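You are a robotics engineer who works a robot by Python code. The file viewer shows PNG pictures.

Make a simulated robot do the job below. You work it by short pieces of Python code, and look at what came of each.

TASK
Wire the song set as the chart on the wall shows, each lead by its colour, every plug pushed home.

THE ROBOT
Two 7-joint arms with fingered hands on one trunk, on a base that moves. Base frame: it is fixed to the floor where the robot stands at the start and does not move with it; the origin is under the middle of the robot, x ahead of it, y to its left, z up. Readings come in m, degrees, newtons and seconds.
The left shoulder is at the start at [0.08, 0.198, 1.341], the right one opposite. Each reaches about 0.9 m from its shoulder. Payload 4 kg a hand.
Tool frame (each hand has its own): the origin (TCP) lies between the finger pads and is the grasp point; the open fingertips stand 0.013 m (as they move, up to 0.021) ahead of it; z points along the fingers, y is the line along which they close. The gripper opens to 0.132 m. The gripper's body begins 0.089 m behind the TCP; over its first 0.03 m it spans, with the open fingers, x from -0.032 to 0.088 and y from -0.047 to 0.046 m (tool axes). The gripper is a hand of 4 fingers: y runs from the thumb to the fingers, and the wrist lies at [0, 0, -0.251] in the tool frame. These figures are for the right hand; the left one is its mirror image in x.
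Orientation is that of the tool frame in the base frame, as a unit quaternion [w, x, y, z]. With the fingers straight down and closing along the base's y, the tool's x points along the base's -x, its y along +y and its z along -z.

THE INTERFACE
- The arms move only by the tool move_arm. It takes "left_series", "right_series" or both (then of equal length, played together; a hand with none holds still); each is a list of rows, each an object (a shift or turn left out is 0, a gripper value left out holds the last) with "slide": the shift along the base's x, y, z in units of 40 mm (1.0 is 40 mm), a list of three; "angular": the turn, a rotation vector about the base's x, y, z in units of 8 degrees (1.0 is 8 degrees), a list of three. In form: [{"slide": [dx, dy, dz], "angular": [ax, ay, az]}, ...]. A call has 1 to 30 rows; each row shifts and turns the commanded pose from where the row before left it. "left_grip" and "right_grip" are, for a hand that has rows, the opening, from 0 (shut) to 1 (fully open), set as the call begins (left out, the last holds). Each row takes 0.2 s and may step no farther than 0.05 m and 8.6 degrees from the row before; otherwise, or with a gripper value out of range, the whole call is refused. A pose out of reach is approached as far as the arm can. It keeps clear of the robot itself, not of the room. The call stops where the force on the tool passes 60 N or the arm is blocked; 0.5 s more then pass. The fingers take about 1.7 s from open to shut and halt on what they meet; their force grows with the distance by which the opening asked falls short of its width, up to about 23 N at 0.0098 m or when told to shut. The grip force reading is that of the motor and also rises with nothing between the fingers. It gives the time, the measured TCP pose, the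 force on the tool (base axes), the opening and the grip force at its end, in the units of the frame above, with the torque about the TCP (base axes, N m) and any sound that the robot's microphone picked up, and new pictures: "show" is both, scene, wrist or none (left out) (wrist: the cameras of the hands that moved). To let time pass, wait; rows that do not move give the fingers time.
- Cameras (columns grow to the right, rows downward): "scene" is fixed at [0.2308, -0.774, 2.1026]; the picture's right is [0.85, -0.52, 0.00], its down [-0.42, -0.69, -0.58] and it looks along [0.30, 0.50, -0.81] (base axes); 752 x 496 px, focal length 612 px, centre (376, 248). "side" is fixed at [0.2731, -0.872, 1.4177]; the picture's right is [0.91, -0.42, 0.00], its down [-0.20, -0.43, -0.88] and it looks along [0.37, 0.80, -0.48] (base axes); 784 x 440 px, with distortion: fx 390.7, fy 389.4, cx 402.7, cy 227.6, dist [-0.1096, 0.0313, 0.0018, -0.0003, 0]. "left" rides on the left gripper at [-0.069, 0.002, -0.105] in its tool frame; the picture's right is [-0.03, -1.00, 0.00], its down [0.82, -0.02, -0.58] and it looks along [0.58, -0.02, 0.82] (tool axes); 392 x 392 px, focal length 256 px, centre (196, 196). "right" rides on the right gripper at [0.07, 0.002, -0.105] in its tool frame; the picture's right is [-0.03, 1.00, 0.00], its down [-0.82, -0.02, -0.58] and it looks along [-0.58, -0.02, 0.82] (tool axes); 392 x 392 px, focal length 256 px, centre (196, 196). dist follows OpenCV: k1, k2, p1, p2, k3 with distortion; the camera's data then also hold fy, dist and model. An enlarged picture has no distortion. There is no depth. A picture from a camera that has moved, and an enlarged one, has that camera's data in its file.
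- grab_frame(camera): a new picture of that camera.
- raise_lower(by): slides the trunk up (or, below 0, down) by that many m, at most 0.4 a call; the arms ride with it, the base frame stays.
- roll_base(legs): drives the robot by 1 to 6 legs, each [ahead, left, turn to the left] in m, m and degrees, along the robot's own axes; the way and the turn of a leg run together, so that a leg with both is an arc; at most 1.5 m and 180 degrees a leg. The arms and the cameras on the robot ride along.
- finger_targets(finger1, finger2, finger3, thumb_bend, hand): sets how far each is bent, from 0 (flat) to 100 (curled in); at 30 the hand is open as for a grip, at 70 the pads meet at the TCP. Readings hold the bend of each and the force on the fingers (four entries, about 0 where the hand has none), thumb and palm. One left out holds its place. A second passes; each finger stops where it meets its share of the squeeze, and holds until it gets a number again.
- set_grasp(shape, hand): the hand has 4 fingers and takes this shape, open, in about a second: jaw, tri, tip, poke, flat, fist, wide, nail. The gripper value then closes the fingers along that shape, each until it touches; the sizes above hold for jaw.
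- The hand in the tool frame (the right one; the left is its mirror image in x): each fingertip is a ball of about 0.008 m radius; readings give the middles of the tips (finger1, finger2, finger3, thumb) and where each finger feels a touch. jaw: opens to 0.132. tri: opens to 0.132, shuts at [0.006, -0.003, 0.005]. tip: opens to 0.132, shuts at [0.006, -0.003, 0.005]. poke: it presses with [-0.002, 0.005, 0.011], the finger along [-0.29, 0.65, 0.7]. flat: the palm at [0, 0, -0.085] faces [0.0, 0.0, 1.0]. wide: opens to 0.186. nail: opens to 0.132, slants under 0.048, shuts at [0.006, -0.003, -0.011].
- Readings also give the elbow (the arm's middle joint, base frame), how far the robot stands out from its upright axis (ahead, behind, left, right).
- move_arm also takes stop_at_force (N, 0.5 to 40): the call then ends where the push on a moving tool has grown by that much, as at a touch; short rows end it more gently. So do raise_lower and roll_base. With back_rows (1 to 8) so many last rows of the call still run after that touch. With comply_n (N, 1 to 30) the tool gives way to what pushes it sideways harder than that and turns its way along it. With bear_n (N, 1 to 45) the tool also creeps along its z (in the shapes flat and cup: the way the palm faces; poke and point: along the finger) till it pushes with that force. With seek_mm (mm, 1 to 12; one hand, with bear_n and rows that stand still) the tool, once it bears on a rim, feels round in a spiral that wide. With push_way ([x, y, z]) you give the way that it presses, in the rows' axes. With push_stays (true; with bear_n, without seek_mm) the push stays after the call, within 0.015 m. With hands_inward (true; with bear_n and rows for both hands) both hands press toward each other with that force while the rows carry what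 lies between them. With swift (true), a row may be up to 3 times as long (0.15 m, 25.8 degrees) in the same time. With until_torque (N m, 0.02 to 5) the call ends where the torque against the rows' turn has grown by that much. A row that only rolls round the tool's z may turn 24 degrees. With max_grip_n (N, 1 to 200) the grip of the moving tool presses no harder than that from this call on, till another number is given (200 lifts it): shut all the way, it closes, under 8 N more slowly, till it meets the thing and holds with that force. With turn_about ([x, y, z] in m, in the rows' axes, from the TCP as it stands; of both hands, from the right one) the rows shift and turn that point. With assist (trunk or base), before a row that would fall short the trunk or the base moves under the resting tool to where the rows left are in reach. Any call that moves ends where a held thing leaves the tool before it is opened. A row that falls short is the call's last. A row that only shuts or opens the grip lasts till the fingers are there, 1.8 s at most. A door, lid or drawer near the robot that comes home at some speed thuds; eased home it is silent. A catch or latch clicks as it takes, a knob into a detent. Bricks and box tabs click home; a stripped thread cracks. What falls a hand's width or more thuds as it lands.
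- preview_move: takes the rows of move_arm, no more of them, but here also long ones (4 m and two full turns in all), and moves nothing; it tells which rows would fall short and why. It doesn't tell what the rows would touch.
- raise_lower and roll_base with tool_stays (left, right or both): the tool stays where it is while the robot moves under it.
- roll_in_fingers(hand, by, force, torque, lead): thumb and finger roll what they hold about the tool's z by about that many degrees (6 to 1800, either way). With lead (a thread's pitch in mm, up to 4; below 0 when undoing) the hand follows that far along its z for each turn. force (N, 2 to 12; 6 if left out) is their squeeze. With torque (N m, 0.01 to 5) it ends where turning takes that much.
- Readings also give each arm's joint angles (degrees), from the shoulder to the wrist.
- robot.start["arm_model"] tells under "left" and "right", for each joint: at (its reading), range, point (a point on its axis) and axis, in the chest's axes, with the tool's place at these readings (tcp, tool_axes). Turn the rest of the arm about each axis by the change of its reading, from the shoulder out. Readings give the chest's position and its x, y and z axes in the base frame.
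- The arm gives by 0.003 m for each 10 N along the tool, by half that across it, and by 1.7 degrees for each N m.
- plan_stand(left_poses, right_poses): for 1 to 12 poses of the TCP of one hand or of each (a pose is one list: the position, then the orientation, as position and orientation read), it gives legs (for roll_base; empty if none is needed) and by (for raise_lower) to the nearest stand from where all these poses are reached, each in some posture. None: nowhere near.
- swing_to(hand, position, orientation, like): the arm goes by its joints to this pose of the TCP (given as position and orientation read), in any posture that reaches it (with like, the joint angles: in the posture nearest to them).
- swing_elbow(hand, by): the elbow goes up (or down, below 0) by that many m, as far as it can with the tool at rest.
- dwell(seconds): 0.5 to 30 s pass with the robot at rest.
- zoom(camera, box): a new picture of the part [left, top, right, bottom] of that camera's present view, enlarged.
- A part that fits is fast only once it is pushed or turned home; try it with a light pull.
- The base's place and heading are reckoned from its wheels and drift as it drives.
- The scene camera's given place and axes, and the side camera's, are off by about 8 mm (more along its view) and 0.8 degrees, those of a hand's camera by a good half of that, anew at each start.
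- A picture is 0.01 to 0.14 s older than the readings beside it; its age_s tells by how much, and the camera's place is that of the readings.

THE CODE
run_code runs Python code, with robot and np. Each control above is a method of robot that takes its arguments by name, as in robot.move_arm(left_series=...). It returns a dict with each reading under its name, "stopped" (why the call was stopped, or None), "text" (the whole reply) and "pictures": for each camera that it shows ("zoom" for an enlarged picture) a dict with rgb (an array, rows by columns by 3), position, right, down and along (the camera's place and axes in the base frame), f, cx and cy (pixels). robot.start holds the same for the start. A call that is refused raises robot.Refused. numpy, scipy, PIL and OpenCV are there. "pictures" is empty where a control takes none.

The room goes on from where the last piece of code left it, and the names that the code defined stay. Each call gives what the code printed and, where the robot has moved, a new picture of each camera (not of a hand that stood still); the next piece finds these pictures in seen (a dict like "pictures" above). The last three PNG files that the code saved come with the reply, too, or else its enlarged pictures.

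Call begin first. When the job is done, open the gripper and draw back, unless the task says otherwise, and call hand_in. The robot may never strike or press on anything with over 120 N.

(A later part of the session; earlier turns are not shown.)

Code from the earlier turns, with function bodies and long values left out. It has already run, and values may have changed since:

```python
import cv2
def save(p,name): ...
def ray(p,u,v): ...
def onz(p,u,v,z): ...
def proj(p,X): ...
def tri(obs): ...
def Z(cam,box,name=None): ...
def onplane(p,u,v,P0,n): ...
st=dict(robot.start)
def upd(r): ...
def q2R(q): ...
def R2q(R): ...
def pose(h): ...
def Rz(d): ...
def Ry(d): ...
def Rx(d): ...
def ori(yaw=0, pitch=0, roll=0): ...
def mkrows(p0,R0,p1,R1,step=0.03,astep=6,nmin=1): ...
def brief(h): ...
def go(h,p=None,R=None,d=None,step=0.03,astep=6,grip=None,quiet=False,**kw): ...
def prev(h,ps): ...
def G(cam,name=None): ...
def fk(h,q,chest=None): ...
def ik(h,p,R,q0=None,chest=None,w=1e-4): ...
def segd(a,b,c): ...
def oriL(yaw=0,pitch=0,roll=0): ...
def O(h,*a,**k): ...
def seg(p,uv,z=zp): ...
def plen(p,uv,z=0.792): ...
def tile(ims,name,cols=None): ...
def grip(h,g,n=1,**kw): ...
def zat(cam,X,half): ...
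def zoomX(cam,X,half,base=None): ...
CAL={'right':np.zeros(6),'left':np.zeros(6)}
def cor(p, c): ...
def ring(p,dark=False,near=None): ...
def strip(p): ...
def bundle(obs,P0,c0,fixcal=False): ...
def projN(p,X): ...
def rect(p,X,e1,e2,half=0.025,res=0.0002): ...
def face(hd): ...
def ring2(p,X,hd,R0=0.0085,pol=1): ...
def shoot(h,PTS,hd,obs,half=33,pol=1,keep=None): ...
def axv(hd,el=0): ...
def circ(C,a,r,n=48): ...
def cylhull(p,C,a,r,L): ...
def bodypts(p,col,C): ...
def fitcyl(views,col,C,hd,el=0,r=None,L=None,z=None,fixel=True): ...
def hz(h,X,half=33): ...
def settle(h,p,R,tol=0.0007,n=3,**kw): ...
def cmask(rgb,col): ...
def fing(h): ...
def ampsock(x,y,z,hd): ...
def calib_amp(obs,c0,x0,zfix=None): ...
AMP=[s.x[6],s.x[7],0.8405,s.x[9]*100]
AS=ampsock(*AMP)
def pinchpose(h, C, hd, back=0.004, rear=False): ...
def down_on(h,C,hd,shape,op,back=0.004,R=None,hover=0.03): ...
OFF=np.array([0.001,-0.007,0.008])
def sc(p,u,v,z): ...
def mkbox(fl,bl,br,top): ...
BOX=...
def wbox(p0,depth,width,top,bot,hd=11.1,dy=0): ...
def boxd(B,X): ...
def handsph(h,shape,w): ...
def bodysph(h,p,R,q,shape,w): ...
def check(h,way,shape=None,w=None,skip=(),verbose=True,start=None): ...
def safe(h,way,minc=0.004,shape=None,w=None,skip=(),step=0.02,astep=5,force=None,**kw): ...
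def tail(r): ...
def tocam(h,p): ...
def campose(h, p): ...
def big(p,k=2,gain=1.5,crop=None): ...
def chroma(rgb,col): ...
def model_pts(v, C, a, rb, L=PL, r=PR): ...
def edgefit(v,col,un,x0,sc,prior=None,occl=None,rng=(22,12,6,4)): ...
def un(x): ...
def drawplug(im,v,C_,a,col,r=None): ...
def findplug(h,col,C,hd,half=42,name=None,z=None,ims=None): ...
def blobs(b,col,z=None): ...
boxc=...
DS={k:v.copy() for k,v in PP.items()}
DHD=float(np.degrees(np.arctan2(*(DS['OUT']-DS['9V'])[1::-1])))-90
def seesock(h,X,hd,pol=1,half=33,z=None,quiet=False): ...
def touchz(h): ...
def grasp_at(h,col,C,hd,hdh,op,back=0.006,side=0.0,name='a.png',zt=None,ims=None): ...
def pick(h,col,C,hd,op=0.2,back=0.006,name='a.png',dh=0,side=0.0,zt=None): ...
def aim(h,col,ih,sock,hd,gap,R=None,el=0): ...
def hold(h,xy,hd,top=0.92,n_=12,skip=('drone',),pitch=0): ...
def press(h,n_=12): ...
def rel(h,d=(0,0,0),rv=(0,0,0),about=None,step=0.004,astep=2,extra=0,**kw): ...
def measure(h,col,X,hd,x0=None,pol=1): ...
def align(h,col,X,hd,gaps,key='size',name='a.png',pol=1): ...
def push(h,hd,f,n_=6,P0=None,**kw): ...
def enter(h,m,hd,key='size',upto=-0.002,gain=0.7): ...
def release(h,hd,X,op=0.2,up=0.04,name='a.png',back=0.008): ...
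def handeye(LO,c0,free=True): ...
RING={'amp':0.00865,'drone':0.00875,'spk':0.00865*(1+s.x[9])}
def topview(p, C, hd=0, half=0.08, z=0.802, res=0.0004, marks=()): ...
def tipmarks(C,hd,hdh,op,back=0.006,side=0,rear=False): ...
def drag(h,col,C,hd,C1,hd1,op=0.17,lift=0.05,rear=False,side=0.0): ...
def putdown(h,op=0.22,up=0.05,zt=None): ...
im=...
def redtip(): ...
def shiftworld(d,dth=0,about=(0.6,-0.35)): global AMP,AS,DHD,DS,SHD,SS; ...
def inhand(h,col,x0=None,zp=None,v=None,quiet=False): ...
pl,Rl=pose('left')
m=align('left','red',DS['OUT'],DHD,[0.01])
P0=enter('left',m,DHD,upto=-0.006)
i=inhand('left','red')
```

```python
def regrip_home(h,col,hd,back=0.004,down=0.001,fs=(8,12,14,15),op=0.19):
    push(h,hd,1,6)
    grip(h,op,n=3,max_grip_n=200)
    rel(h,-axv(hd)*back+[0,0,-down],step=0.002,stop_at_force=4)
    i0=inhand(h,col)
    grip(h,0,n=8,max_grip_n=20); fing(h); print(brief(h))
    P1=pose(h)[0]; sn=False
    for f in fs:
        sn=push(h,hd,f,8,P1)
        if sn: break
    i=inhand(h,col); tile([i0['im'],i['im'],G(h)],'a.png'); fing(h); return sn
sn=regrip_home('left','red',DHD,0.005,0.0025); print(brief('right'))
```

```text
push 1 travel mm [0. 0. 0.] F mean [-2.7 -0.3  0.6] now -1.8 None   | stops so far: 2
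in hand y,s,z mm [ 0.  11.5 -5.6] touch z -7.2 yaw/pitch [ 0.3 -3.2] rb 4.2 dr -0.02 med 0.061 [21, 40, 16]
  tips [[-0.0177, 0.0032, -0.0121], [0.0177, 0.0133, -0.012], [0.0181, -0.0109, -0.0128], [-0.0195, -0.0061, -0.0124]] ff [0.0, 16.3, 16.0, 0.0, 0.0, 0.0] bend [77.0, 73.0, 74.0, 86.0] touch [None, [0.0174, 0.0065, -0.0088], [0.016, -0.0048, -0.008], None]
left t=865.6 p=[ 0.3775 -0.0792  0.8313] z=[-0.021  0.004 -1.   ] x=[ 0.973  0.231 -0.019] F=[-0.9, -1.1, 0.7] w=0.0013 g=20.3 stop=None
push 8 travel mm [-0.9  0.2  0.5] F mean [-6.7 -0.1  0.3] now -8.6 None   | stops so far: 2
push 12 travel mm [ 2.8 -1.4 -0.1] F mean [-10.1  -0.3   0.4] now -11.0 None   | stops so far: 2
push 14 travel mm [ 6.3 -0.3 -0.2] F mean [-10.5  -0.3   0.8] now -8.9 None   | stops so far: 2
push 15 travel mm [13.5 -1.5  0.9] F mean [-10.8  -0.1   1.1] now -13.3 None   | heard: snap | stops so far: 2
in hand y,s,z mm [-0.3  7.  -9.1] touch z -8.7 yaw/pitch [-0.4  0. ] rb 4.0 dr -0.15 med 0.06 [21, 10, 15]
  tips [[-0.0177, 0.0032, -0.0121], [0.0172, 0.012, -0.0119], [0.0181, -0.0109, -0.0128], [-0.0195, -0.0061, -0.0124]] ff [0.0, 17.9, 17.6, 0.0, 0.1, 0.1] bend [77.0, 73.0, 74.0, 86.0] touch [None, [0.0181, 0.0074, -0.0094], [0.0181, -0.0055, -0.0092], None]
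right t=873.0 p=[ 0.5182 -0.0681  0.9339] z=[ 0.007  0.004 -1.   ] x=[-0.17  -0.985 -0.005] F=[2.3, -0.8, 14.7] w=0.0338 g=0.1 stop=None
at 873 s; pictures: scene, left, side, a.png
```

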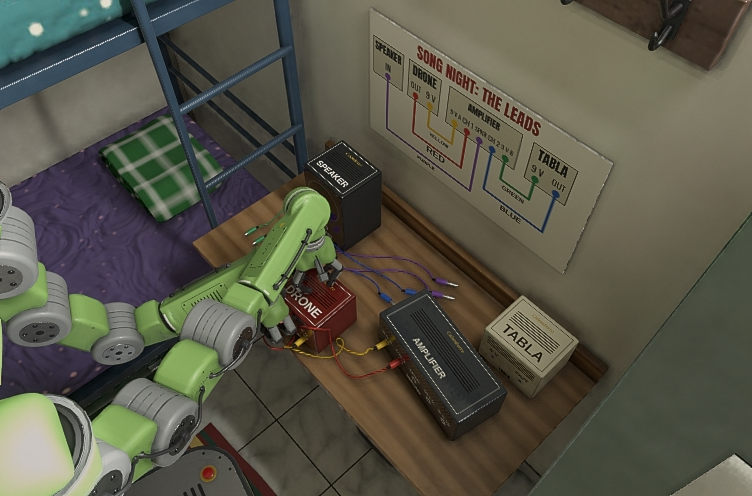

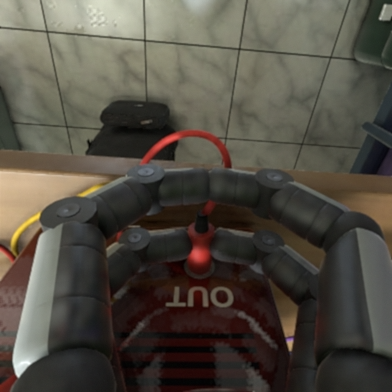

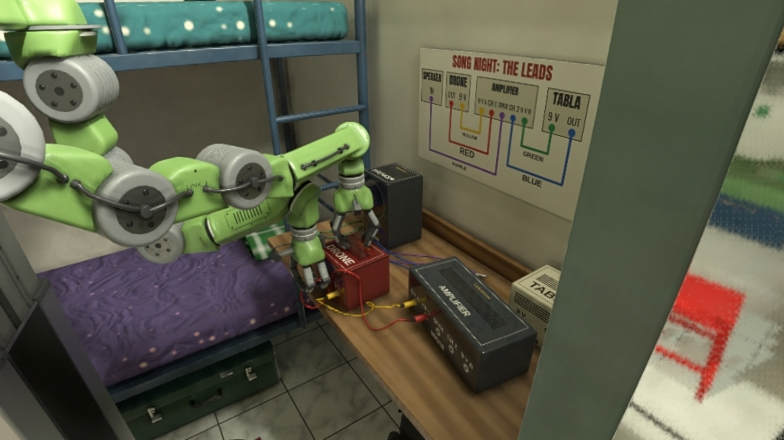

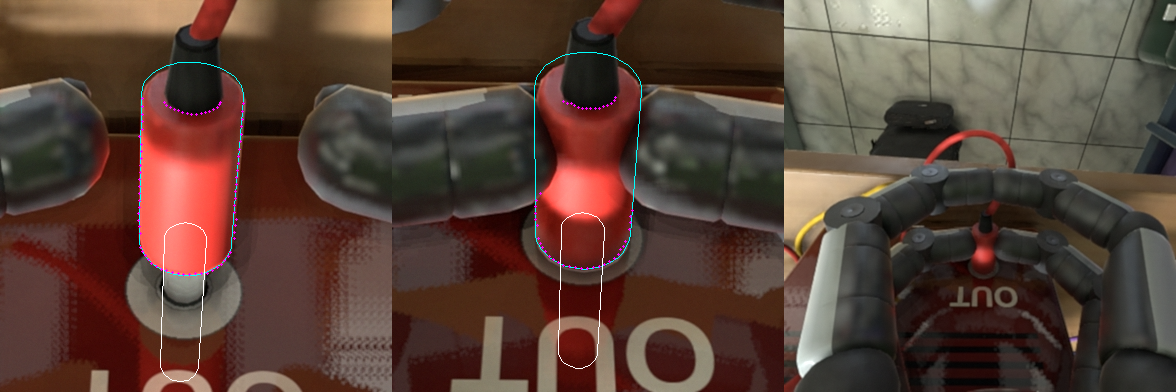

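```python
h='left'; hd=DHD
push(h,hd,1,5); P1=pose(h)[0]
r=upd(robot.move_arm(left_series=[{}]*6,bear_n=2,push_way=[float(x) for x in -axv(hd)])); print('pull',st.get(h+'_mean force'),round(float((pose(h)[0]-P1)@axv(hd))*1000,1))
grip(h,0.19,n=3,max_grip_n=200)
rel(h,-axv(hd)*0.01,step=0.005,stop_at_force=4)
go('right',d=[0,0,0.06],step=0.015)
safe('right',[((0.56,-0.25,1.05),O('right',40)),((0.55,-0.40,1.06),O('right',0))])
rel(h,[0,0,0.035],step=0.008,stop_at_force=4); print(brief(h))
z=hz(h,DS['OUT']-axv(hd)*0.01,40); tile([big(z,1),G('left')],'a.png')
```

```text
push 1 travel mm [0. 0. 0.] F mean [-5.3 -0.2  0.2] now -3.4 None   | stops so far: 2
pull [2.7, -0.56, 0.11] -0.5
right t=879.9 p=[ 0.5173 -0.0704  0.9863] z=[ 0.006  0.002 -1.   ] x=[-0.173 -0.985 -0.003] F=[-0.5, -0.2, -1.0] w=0.0336 g=0.1 stop=None err 8.2 mm 0.3 deg
clear {'other': (0.031, 'hand', 0, 0.08)} ik 0.0 [ -1.  23.  64.  28. 115. 154.  26.]
right t=884.5 p=[ 0.5505 -0.4025  1.0591] z=[-0.004  0.002 -1.   ] x=[-1.     0.002  0.004] F=[-0.1, -0.3, 0.7] w=0.0336 g=0.0 stop=None err 2.7 mm 0.3 deg
left t=886.4 p=[ 0.3796 -0.0802  0.8663] z=[-0.02   0.002 -1.   ] x=[ 0.973  0.229 -0.019] F=[-0.5, 1.0, -0.7] w=0.0257 g=0.1 stop=None
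at 886 s; pictures: scene, right, left, side, a.png
```

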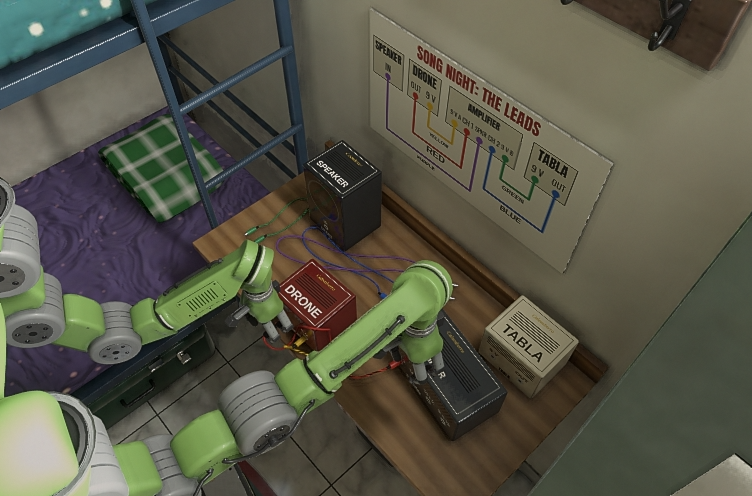

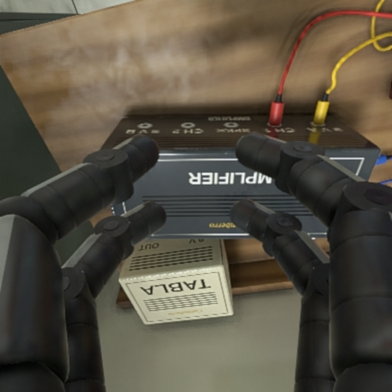

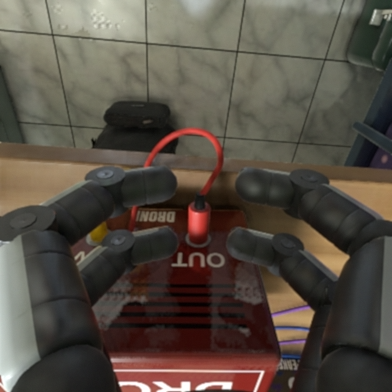

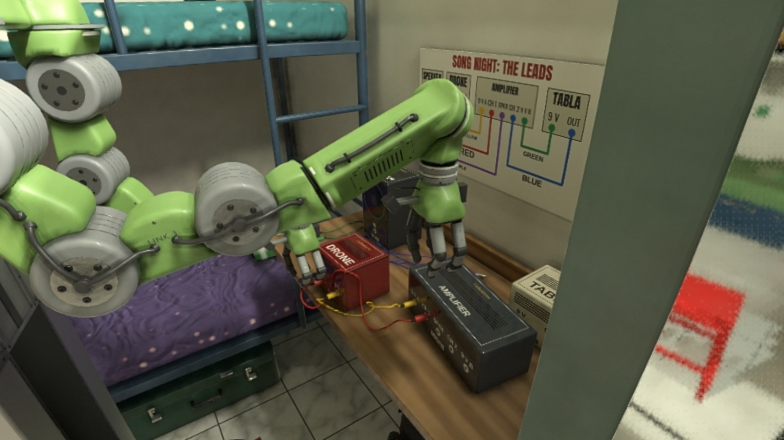

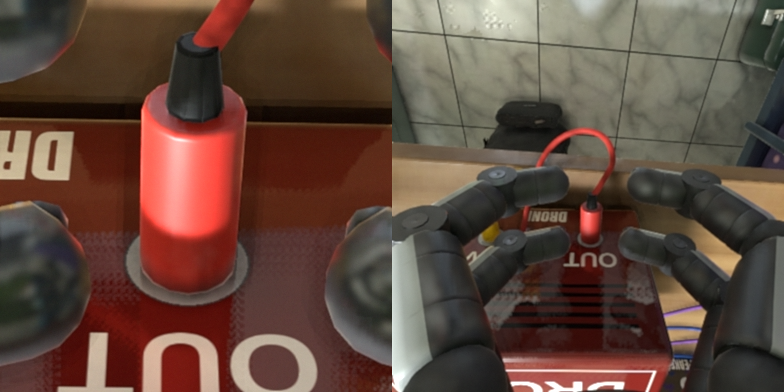

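```python
rel('left',[-0.005,0.015,0.05],step=0.01,stop_at_force=3); print(brief('left'))
b=Z('side',[260,200,440,340]); 
rel('left',[-0.0,0.03,0.08],step=0.02,stop_at_force=3); print(brief('left'))
a=Z('side',[260,200,440,340]); tile([big(b,1),big(a,1)],'a.png')
```

```text
left t=889.3 p=[ 0.3755 -0.0656  0.917 ] z=[-0.02   0.002 -1.   ] x=[ 0.973  0.229 -0.019] F=[0.0, 0.1, -0.5] w=0.0257 g=0.1 stop=None
left t=893.2 p=[ 0.3735 -0.0341  0.9965] z=[-0.022  0.001 -1.   ] x=[ 0.973  0.229 -0.021] F=[0.1, 0.3, 0.3] w=0.0257 g=0.0 stop=None
at 893 s; pictures: scene, left, side, a.png
```

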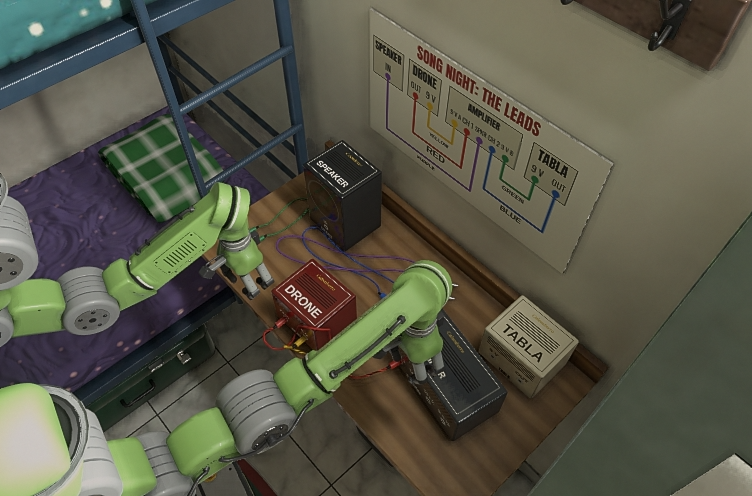

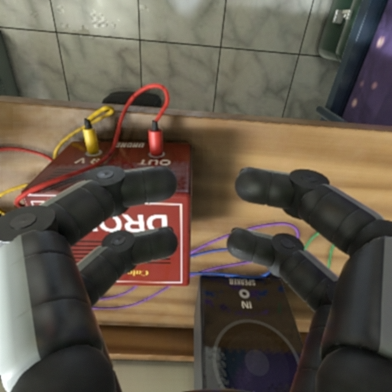

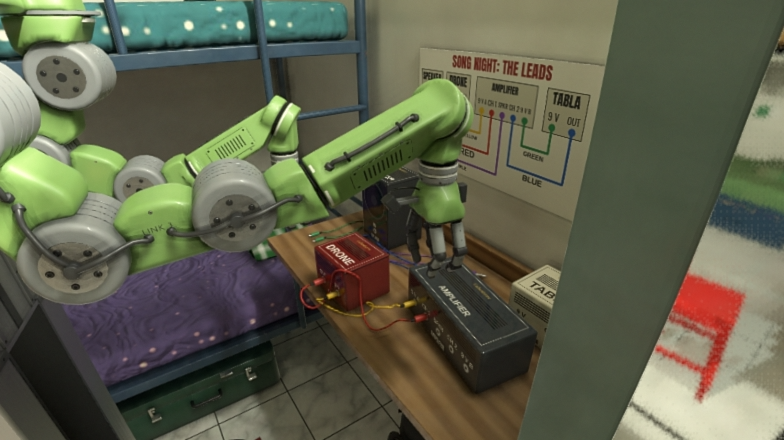

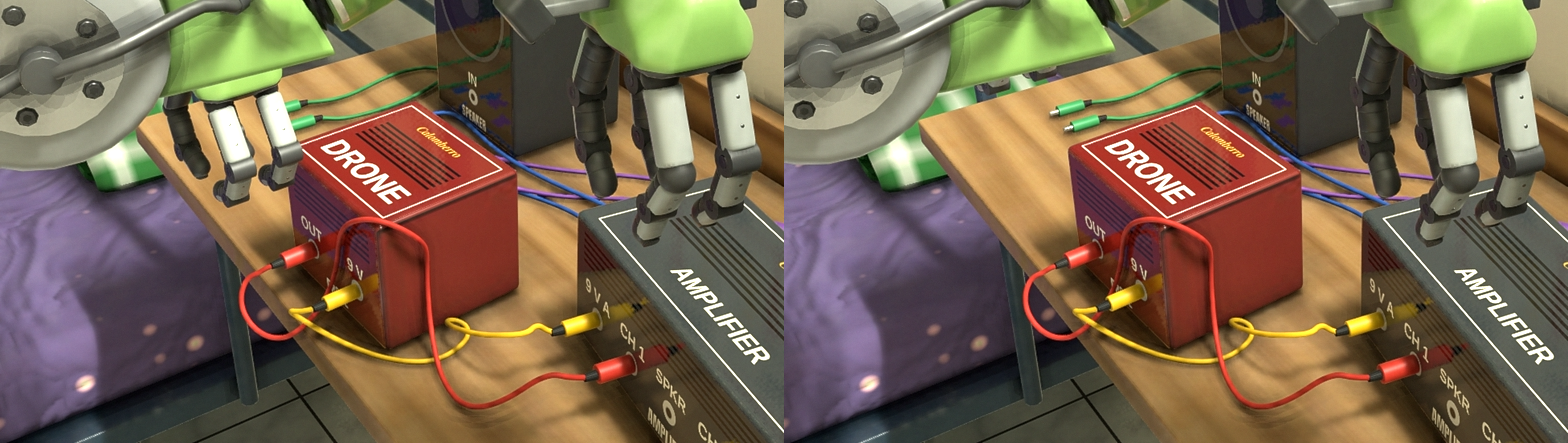

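```python
for k,v in BOX.items(): print(k,[np.round(b,3).tolist() for a,b in v.items()])
print(OFF)
a=Z('scene',[420,260,640,480]); b=Z('side',[400,220,560,420]); tile([big(a,1),big(b,1)],'a.png')
```

```text
drone [[0.501, -0.084], 13.217, 0.129, 0.15, 0.921, 0.8]
spk [[0.704, 0.13], 11.5, 0.13, 0.15, 1.02, 0.8]
tabla [[0.851, -0.428], 11.26, 0.128, 0.159, 0.921, 0.8]
amp [[0.661, -0.36], -0.9, 0.13, 0.302, 0.921, 0.8]
table [[0.654, -0.113], 11.1, 0.5, 0.92, 0.8, 0.76]
rail [[0.882, -0.074], 11.1, 0.03, 0.92, 0.84, 0.8]
wall [[0.852, 0.348], 11.1, 0.1, 3, 2.5, 0]
cab [[0.845, -0.88], 11.1, 0.6, 0.48, 2.0, 0]
post1 [[0.407, 0.377], 11, 0.04, 0.04, 2, 0]
ladder [[0.57, 0.417], 13, 0.38, 0.04, 2, 0]
bunk [[-0.243, 0.75], 11.1, 1.95, 0.97, 1.6, 1.31]
[ 0.001 -0.007  0.008]
at 893 s; pictures: a.png
```

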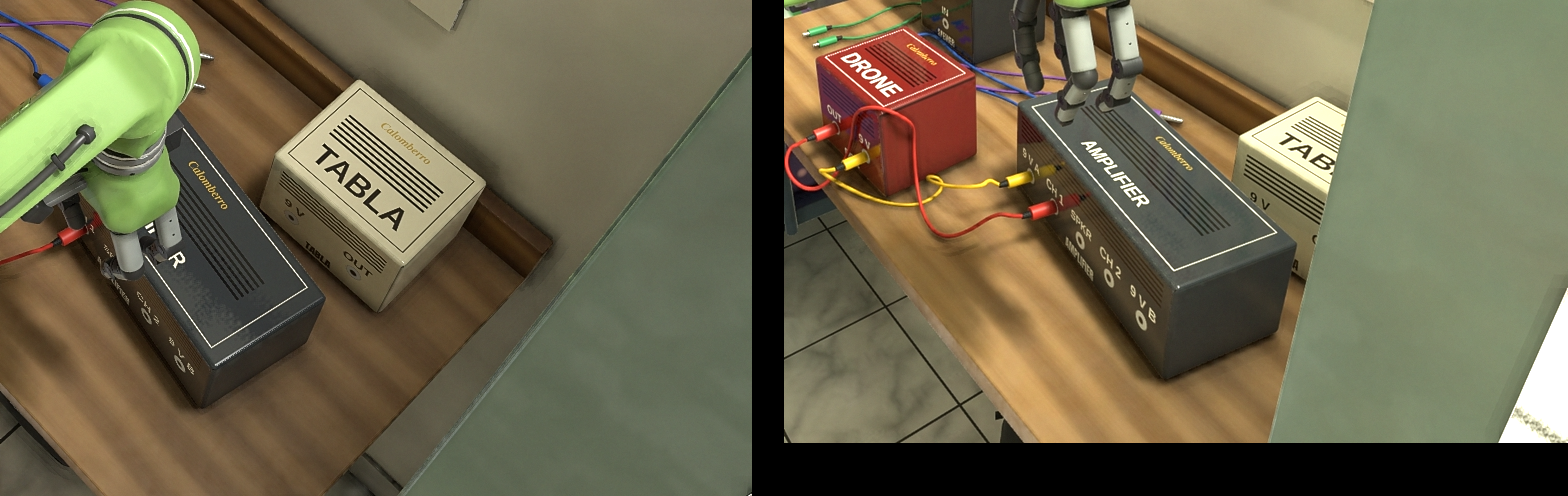

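```python
R0=RING['amp']
safe('left',[((0.36,0.04,1.14),oriL(0,20))])
safe('right',[((0.40,-0.42,1.06),O('right',0))])
r=upd(robot.roll_base(legs=[[0.15,0.0,0.9]])); print(r['stopped'],st['robot x, y, heading'])
safe('right',[((0.50,-0.42,0.93),O('right',0))],shape='jaw')
grip('right',0.9)
obs=[]; print(shoot('right',{k:AS[k] for k in('SPKR','CH2','9VB')},AMP[3],obs))
for k in('SPKR','CH2','9VB'):
    s_=seesock('right',AS[k],AMP[3]); print(k,AS[k])
```

```text
clear {} ik 0.0078 [ 13. -48.  94.  94. 112. 163.   7.]
NOT MOVING: left hand would fall short: row 3, 4 (row 3: the arm would meet the robot's body; short by 0.006 m and 1.0 degrees; no clear posture reaches the last pose from here; it does with the base -0.071 m ahead and 0.071 to the left; it does with the tool turned by [14.0, 0.0, 5.0] degrees about the base axes; with assist the robot looks for a place from which the rows are in reach)
left fingertips at the last pose, as now bent (base frame): [[0.34, 0.02, 1.145], [0.374, 0.019, 1.157], [0.374, 0.061, 1.157], [0.339, 0.061, 1.144]]
clear {} ik 0.0124 [  1. -28.  94.  55. 107. 163.  15.]
NOT MOVING: right hand would fall short: row 4 (row 4: joint 3, 6 at its end (1 is at the shoulder); short by 0.024 m and 0.0 degrees; the last pose is in reach with the trunk moved by 0.05 m; with assist the robot looks for a place from which the rows are in reach)
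right fingertips at the last pose, as now bent (base frame): [[0.382, -0.392, 1.054], [0.418, -0.392, 1.054], [0.418, -0.442, 1.055], [0.381, -0.442, 1.055]]
None [0.0924, -0.2102, -0.1]
clear {} ik 0.0 [  2. -37.  72.  75. 125. 141.  33.]
right t=899.0 p=[ 0.4974 -0.4181  0.9301] z=[ 0.002  0.002 -1.   ] x=[-1.    -0.006 -0.002] F=[0.3, 0.3, 0.0] w=0.0336 g=0.1 stop=None err 3.2 mm 0.4 deg
[('SPKR', 0.94, np.float64(8.79)), ('CH2', 0.94, np.float64(8.83)), ('9VB', 0.92, np.float64(8.87))]
ring score 0.94 rms 0.012 on face [ 0.5962 -0.3617  0.8408] on z [ 0.5964 -0.3616  0.8405] by size [ 0.5934 -0.3626  0.8439]
SPKR [ 0.5962 -0.3587  0.8405]
ring score 0.94 rms 0.014 on face [ 0.5953 -0.4164  0.8408] on z [ 0.5956 -0.4164  0.8405] by size [ 0.5919 -0.4164  0.8448]
CH2 [ 0.5954 -0.4137  0.8405]
ring score 0.92 rms 0.014 on face [ 0.5945 -0.4714  0.8408] on z [ 0.5948 -0.4715  0.8405] by size [ 0.5904 -0.47    0.8455]
9VB [ 0.5945 -0.4687  0.8405]
at 901 s; pictures: scene, right, left, side, 1121_zoom.png, 1123_zoom.png, 1125_zoom.png
```

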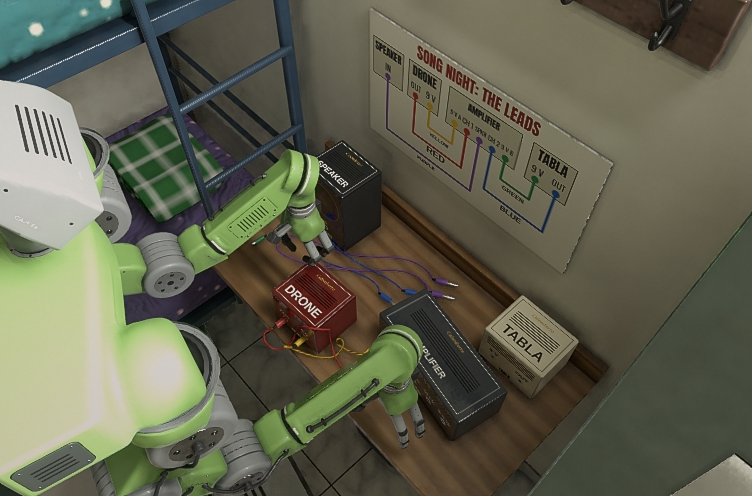

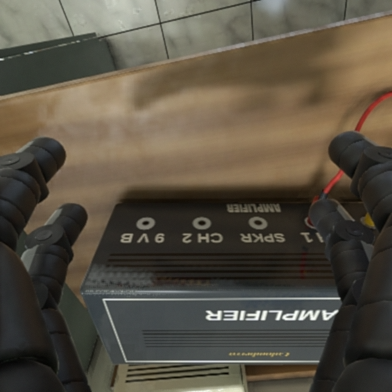

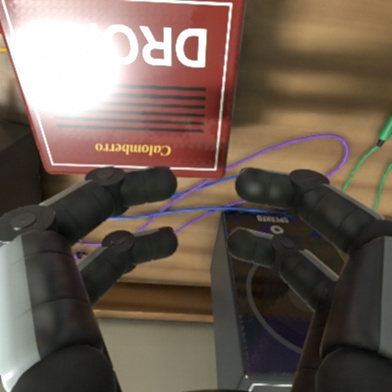

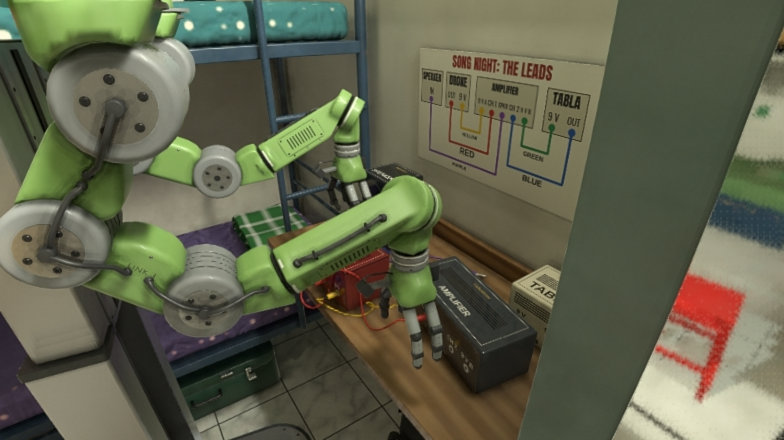

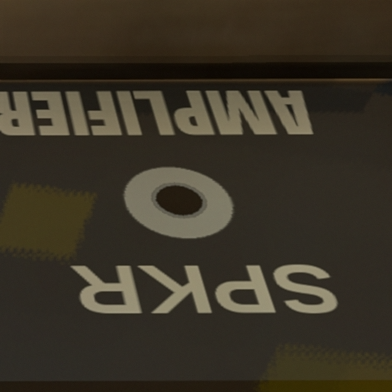

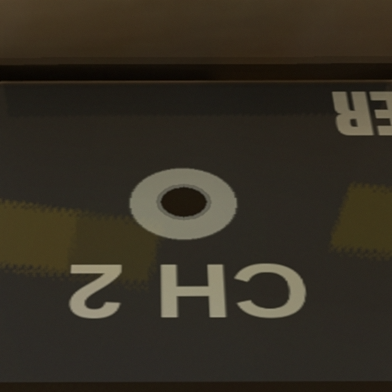

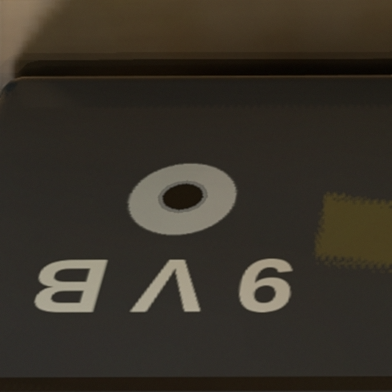

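```python
BOX['drone']['c']=BOX['drone']['c']-np.array([0.002,0.005]); shiftworld([0,-0.003])
assert safe('left',[((0.52,0.05,1.12),oriL(0,25)),((0.52,0.14,1.16),oriL(0,35))])
assert safe('right',[((0.52,-0.40,1.0),O('right',0)),((0.62,-0.37,1.0),O('right',45)),((0.661,-0.368,0.98),O('right',89))])
upd(robot.set_grasp(shape='wide',hand='right')); grip('right',0.87); print(brief('right')); fing('right')
b=cor(G('right'),CAL['right']); im=b['rgb'].copy()
for k in('amp','tabla'):
    uv=np.array([proj(b,X) for X in boxc(BOX[k],0.92)]); cv2.polylines(im,[uv.astype(np.int32)],True,(0,255,255),1)
tile([cv2.resize(im,None,fx=2,fy=2)],'a.png')
```

```text
clear {} ik 0.0 [ 37. -37.  84.  97. 141. 149.   7.]
NOT MOVING: left hand would fall short: row 3 (row 3: the arm would meet the robot's body; short by 0.009 m and 2.0 degrees; another posture of the arm reaches the last pose; with assist the robot looks for a place from which the rows are in reach)
left fingertips at the last pose, as now bent (base frame): [[0.5, 0.12, 1.158], [0.529, 0.119, 1.179], [0.529, 0.161, 1.179], [0.499, 0.161, 1.158]]
Traceback (most recent call last):
  File "code124", line 2, in <module>
    assert safe('left',[((0.52,0.05,1.12),oriL(0,25)),((0.52,0.14,1.16),oriL(0,35))])
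           ~~~~^^^^^^^^^^^^^^^^^^^^^^^^^^^^^^^^^^^^^^^^^^^^^^^^^^^^^^^^^^^^^^^^^^^^^^
AssertionError
at 901 s; pictures: scene, side
```

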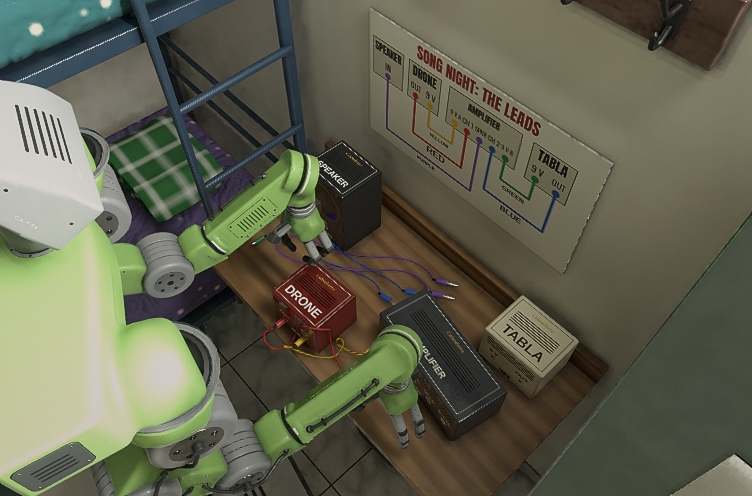

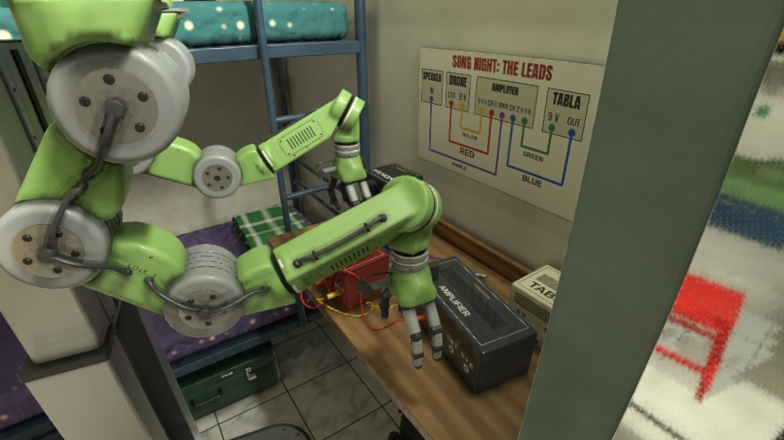

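```python
assert safe('left',[((0.58,-0.02,1.09),oriL(5,20)),((0.64,0.10,1.15),oriL(10,35))])
assert safe('right',[((0.52,-0.40,1.0),O('right',0)),((0.62,-0.37,1.0),O('right',45)),((0.661,-0.368,0.98),O('right',89))])
upd(robot.set_grasp(shape='wide',hand='right')); grip('right',0.87); print(brief('right')); fing('right')
def overlay(h,keys,z=0.92,s=2):
    b=cor(G(h),CAL[h]); im=cv2.resize(b['rgb'],None,fx=s,fy=s)
    for k in keys:
        for zz in (z,0.80):
            uv=np.array([proj(b,X) for X in boxc(BOX[k],zz)])*s; cv2.polylines(im,[uv.astype(np.int32)],True,(0,255,255) if zz==z else (255,0,255),1)
    return im
tile([overlay('right',('amp','tabla'))],'a.png')
```

```text
clear {} ik 0.0 [ 15. -21.  82.  77. 137. 128.  41.]
left t=904.5 p=[0.641  0.1026 1.1496] z=[ 0.561  0.094 -0.823] x=[0.81  0.146 0.569] F=[0.3, 0.0, -1.1] w=0.0251 g=0.1 stop=None err 2.8 mm 0.5 deg
clear {} ik 0.0 [ -4.   4.  78.  21. 134. 128. -40.]
right t=910.5 p=[ 0.6607 -0.3672  0.9806] z=[-0.001  0.001 -1.   ] x=[-0.02  -1.    -0.001] F=[0.3, -0.6, 1.1] w=0.1179 g=0.0 stop=None err 1.0 mm 0.2 deg
right t=912.7 p=[ 0.6608 -0.3673  0.9808] z=[ 0.003 -0.    -1.   ] x=[-0.02 -1.   -0.  ] F=[0.3, -0.8, -0.1] w=0.1599 g=0.0 stop=None
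  tips [[0.0175, 0.083, -0.0005], [-0.0187, 0.0821, -0.0013], [-0.0184, -0.0835, -0.0009], [0.0189, -0.0855, -0.0038]] ff [0.0, 0.0, 0.1, 0.0, 0.1, 0.0] bend [23.0, 23.0, 22.0, 11.0] touch [[0.0202, 0.0241, 0.0141], [-0.0179, 0.0231, 0.0138], None, [0.0184, -0.0272, 0.014]]
at 913 s; pictures: scene, right, left, side, a.png
```

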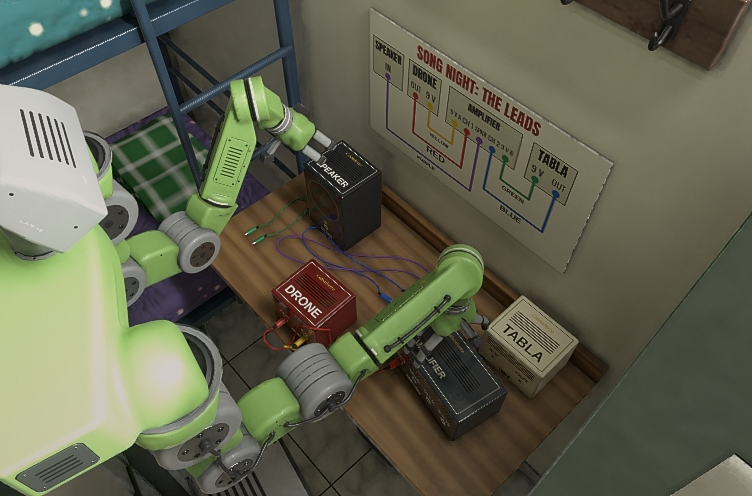

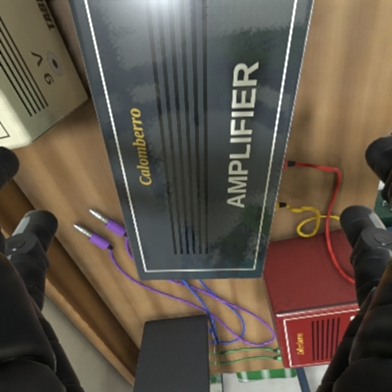

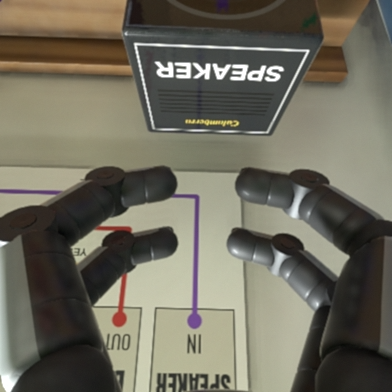

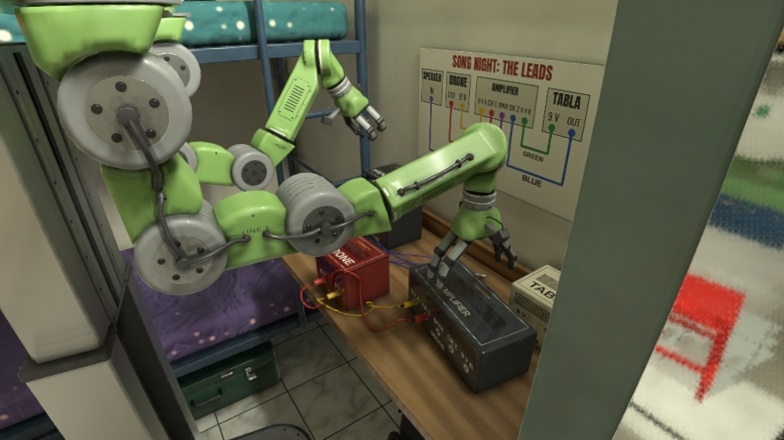

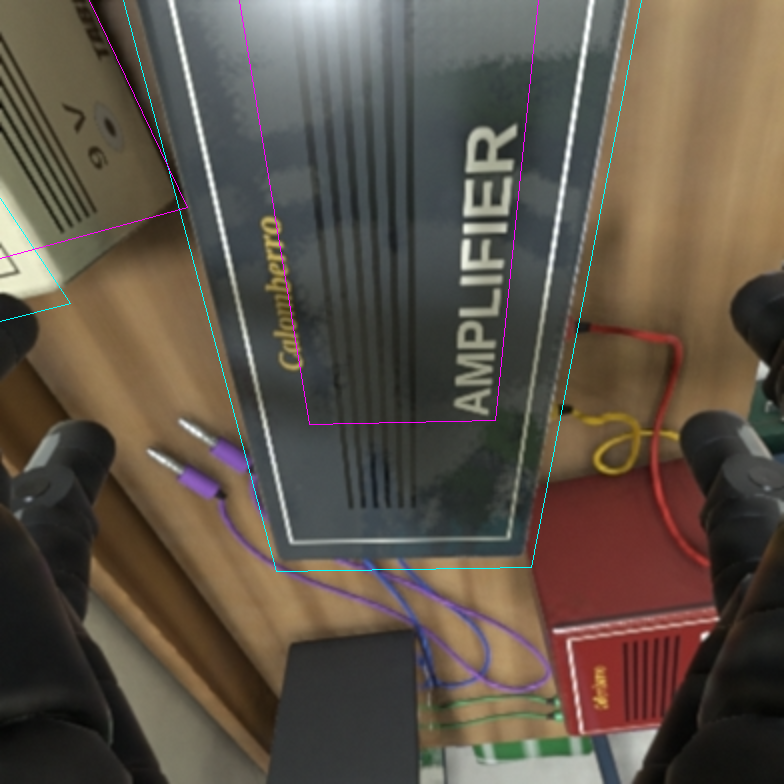

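```python
R=O('right',89.1)
go('right',[0.6612,-0.368,0.93],R,step=0.015,quiet=True)
go('right',[0.6612,-0.368,0.897],R,step=0.006,stop_at_force=4)
grip('right',0.3,n=8,max_grip_n=200); print(brief('right')); fing('right')
```

```text
right t=915.6 p=[ 0.6604 -0.3673  0.8979] z=[-0.008  0.003 -1.   ] x=[-0.011 -1.    -0.003] F=[-0.5, 1.2, 1.0] w=0.1606 g=0.1 stop=None err 1.4 mm 0.6 deg
right t=917.7 p=[ 0.6595 -0.3658  0.8986] z=[-0.008  0.003 -1.   ] x=[-0.014 -1.    -0.003] F=[-0.6, 0.5, 2.6] w=0.1258 g=22.9 stop=None
  tips [[0.018, 0.0694, 0.0059], [-0.0176, 0.0699, 0.0065], [-0.0174, -0.0717, 0.0046], [0.0188, -0.0723, 0.0043]] ff [23.4, 23.7, 25.4, 0.0, 20.5, 0.0] bend [33.0, 33.0, 32.0, 32.0] touch [[0.0176, 0.0639, -0.0149], [-0.017, 0.0636, -0.0156], [-0.0182, -0.0664, -0.0163], [0.0194, -0.0663, -0.0156]]
at 918 s; pictures: scene, right, side
```

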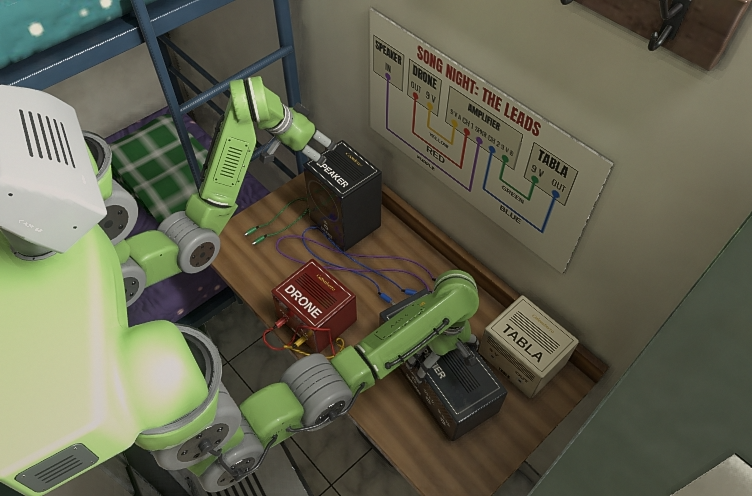

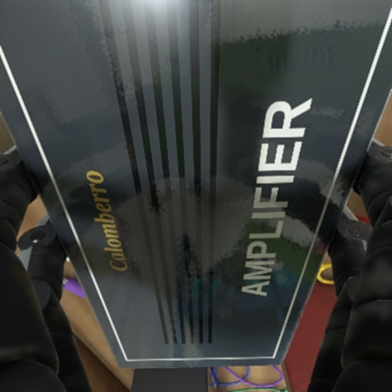

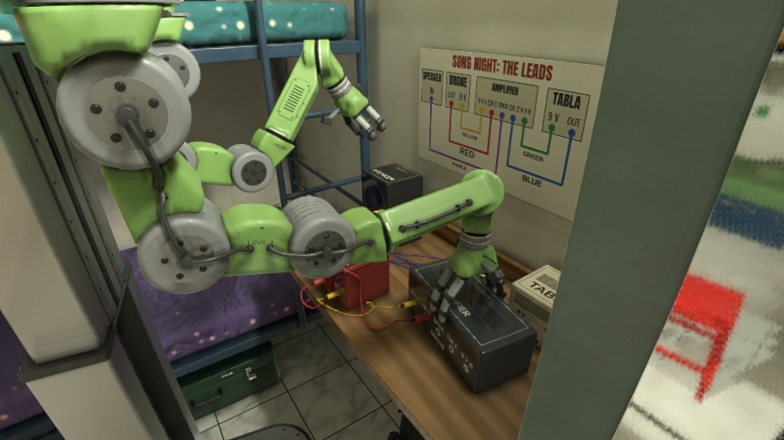

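```python
Pg,Rg=pose('right')
for i in range(3):
    r=rel('right',[-0.006,0,0.0003],step=0.002,stop_at_force=28); print(brief('right'),st['right_ft_torque']); 
    if r['stopped']: break
fing('right')
```

```text
right t=918.9 p=[ 0.659  -0.3671  0.8997] z=[-0.014  0.006 -1.   ] x=[-0.011 -1.    -0.006] F=[12.2, 1.8, -0.9] w=0.1253 g=22.8 stop=None [0.04, 0.31, -0.08]
right t=920.2 p=[ 0.6547 -0.366   0.9007] z=[ 0.003  0.003 -1.   ] x=[-0.014 -1.    -0.003] F=[17.4, 1.9, 0.6] w=0.1253 g=23.0 stop=None [0.03, 0.08, -0.07]
right t=921.4 p=[ 0.6498 -0.3659  0.9026] z=[ 0.014  0.003 -1.   ] x=[-0.013 -1.    -0.003] F=[19.9, 1.4, -0.8] w=0.1254 g=23.0 stop=None [0.02, -0.28, -0.11]
  tips [[0.0186, 0.0642, 0.007], [-0.0176, 0.0643, 0.0077], [-0.0177, -0.0769, 0.0026], [0.0188, -0.0771, 0.0022]] ff [20.1, 20.1, 32.6, 0.0, 28.5, 0.1] bend [36.0, 36.0, 28.0, 32.0] touch [[0.0175, 0.0599, -0.0136], [-0.0181, 0.0606, -0.0135], [-0.0171, -0.0699, -0.0172], [0.019, -0.0699, -0.018]]
at 921 s; pictures: scene, right, side
```

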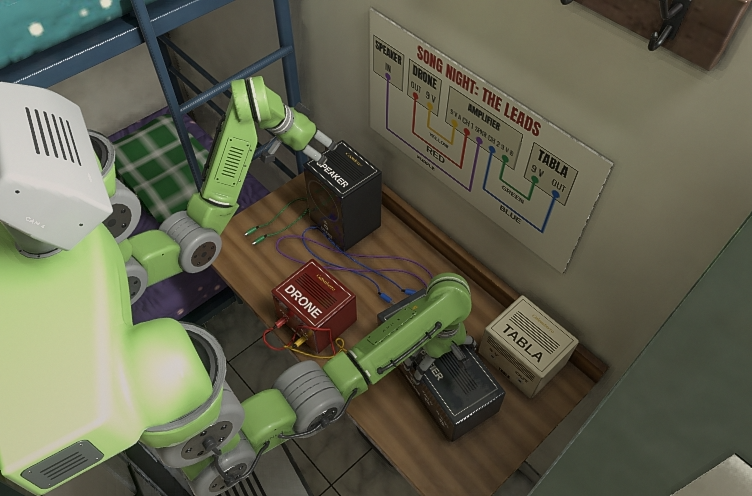

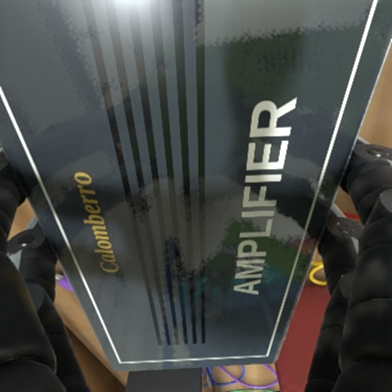

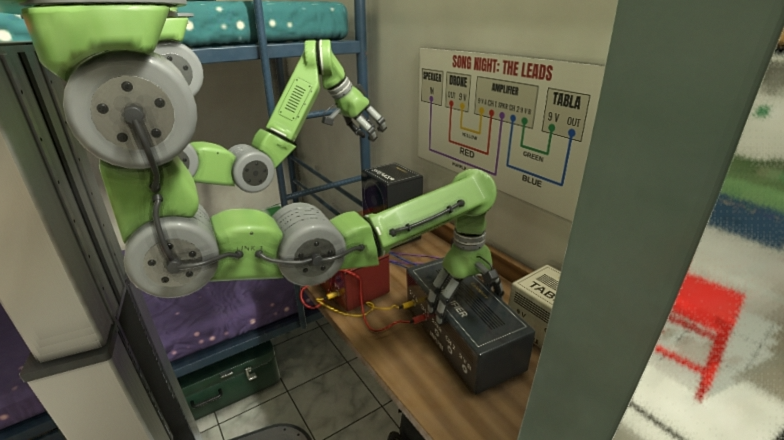

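```python
def ampstate():
    P,R=pose('right'); T=st['right_touch']; T=list(T.values()) if isinstance(T,dict) else T
    W=[P+R@np.array(t) for t in T[:4] if t is not None]
    print('  edges x,z',[(round(w[0],4),round(w[2],4)) for w in W],'F',st['right_ft_force'],'T',st['right_ft_torque'],'ff',st['right_finger forces'][:5])
print(st['right_touch'])
r=rel('right',[0.005,0,0.0],[0,1.5,0],step=0.002,extra=2); ampstate()
r=rel('right',[0.0,0,0.003],step=0.001,extra=2); ampstate(); print(brief('right'))
```

```text
[[0.0175, 0.0599, -0.0136], [-0.0181, 0.0606, -0.0135], [-0.0171, -0.0699, -0.0172], [0.019, -0.0699, -0.018]]
  edges x,z [(np.float64(0.5944), np.float64(0.9153)), (np.float64(0.5943), np.float64(0.8963)), (np.float64(0.7243), np.float64(0.9163)), (np.float64(0.7238), np.float64(0.916))] F [16.9, 2.7, -1.8] T [-0.02, 0.08, -0.1] ff [20.6, 20.6, 31.2, 0.0, 26.7]
  edges x,z [(np.float64(0.594), np.float64(0.9151)), (np.float64(0.5947), np.float64(0.8971)), (np.float64(0.7238), np.float64(0.9164)), (np.float64(0.7244), np.float64(0.9163))] F [15.7, 2.3, -7.1] T [-0.02, 0.0, -0.07] ff [20.7, 20.7, 30.8, 0.0, 26.0]
right t=923.5 p=[ 0.6534 -0.367   0.9007] z=[-0.02   0.003 -1.   ] x=[-0.014 -1.    -0.003] F=[15.7, 2.3, -7.1] w=0.1254 g=22.9 stop=None
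at 924 s; pictures: scene, side
```

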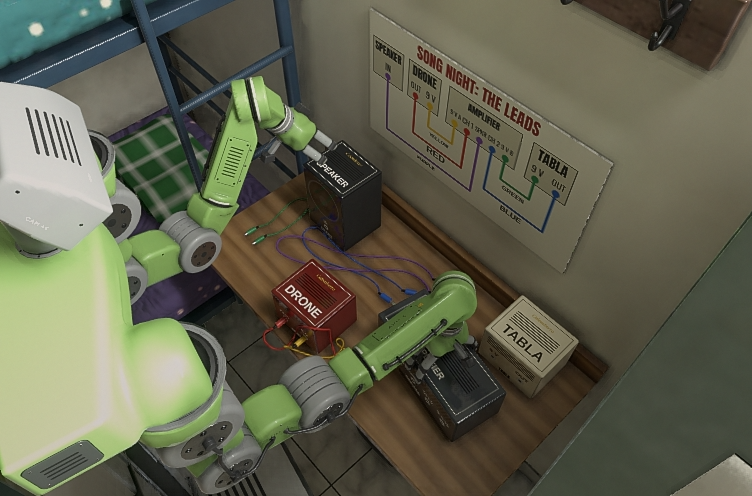

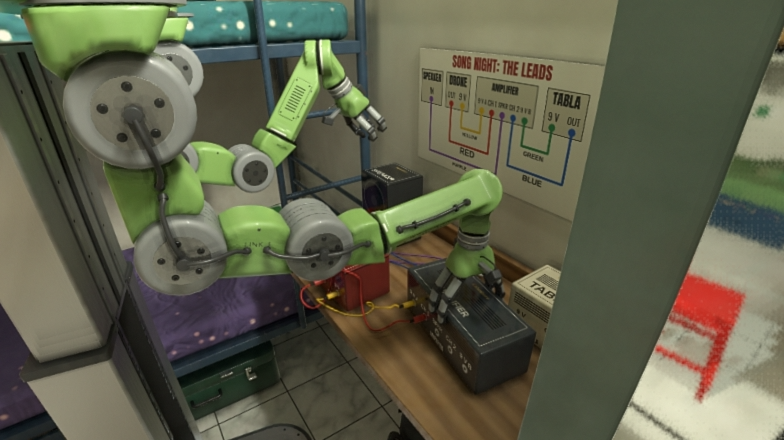

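```python
def ampstate():
    P,R=pose('right'); T=st['right_touch']
    W=[P+R@np.array(t) for t in T[:4] if t is not None]
    print('  edges x,z',[(round(float(w[0]),4),round(float(w[2]),4)) for w in W],'F',st['right_ft_force'],'T',st['right_ft_torque'],'ff',st['right_finger forces'][:5]); return W
r=rel('right',[-0.004,0,0.001],[0,1.5,0],step=0.002); ampstate()
for i in range(3):
    r=rel('right',[-0.006,0,0],step=0.002,stop_at_force=15); W=ampstate()
    if r['stopped'] or W[2][2]>0.921: break
```

```text
edges x,z [(0.5893, 0.9), (0.5892, 0.9006), (0.7197, 0.9155), (0.7185, 0.9149)] F [14.1, 1.7, -8.6] T [0.01, -0.44, -0.01] ff [20.6, 20.6, 30.6, 0.0, 26.0]
  edges x,z [(0.5824, 0.9006), (0.5833, 0.9016), (0.7127, 0.9143), (0.7128, 0.9089)] F [14.6, 0.9, -6.2] T [-0.01, -0.33, -0.07] ff [19.8, 20.0, 30.8, 0.0, 25.6]
  edges x,z [(0.5765, 0.904), (0.576, 0.9036), (0.7064, 0.9078), (0.7058, 0.9107)] F [15.1, -1.0, -8.2] T [0.02, -0.25, -0.17] ff [19.7, 19.9, 31.2, 0.0, 26.1]
  edges x,z [(0.5698, 0.9048), (0.571, 0.9038), (0.7009, 0.909), (0.7007, 0.9106)] F [14.5, -0.6, -7.1] T [0.02, -0.18, -0.16] ff [19.9, 20.0, 31.0, 0.1, 26.5]
at 927 s; pictures: scene, right, side
```

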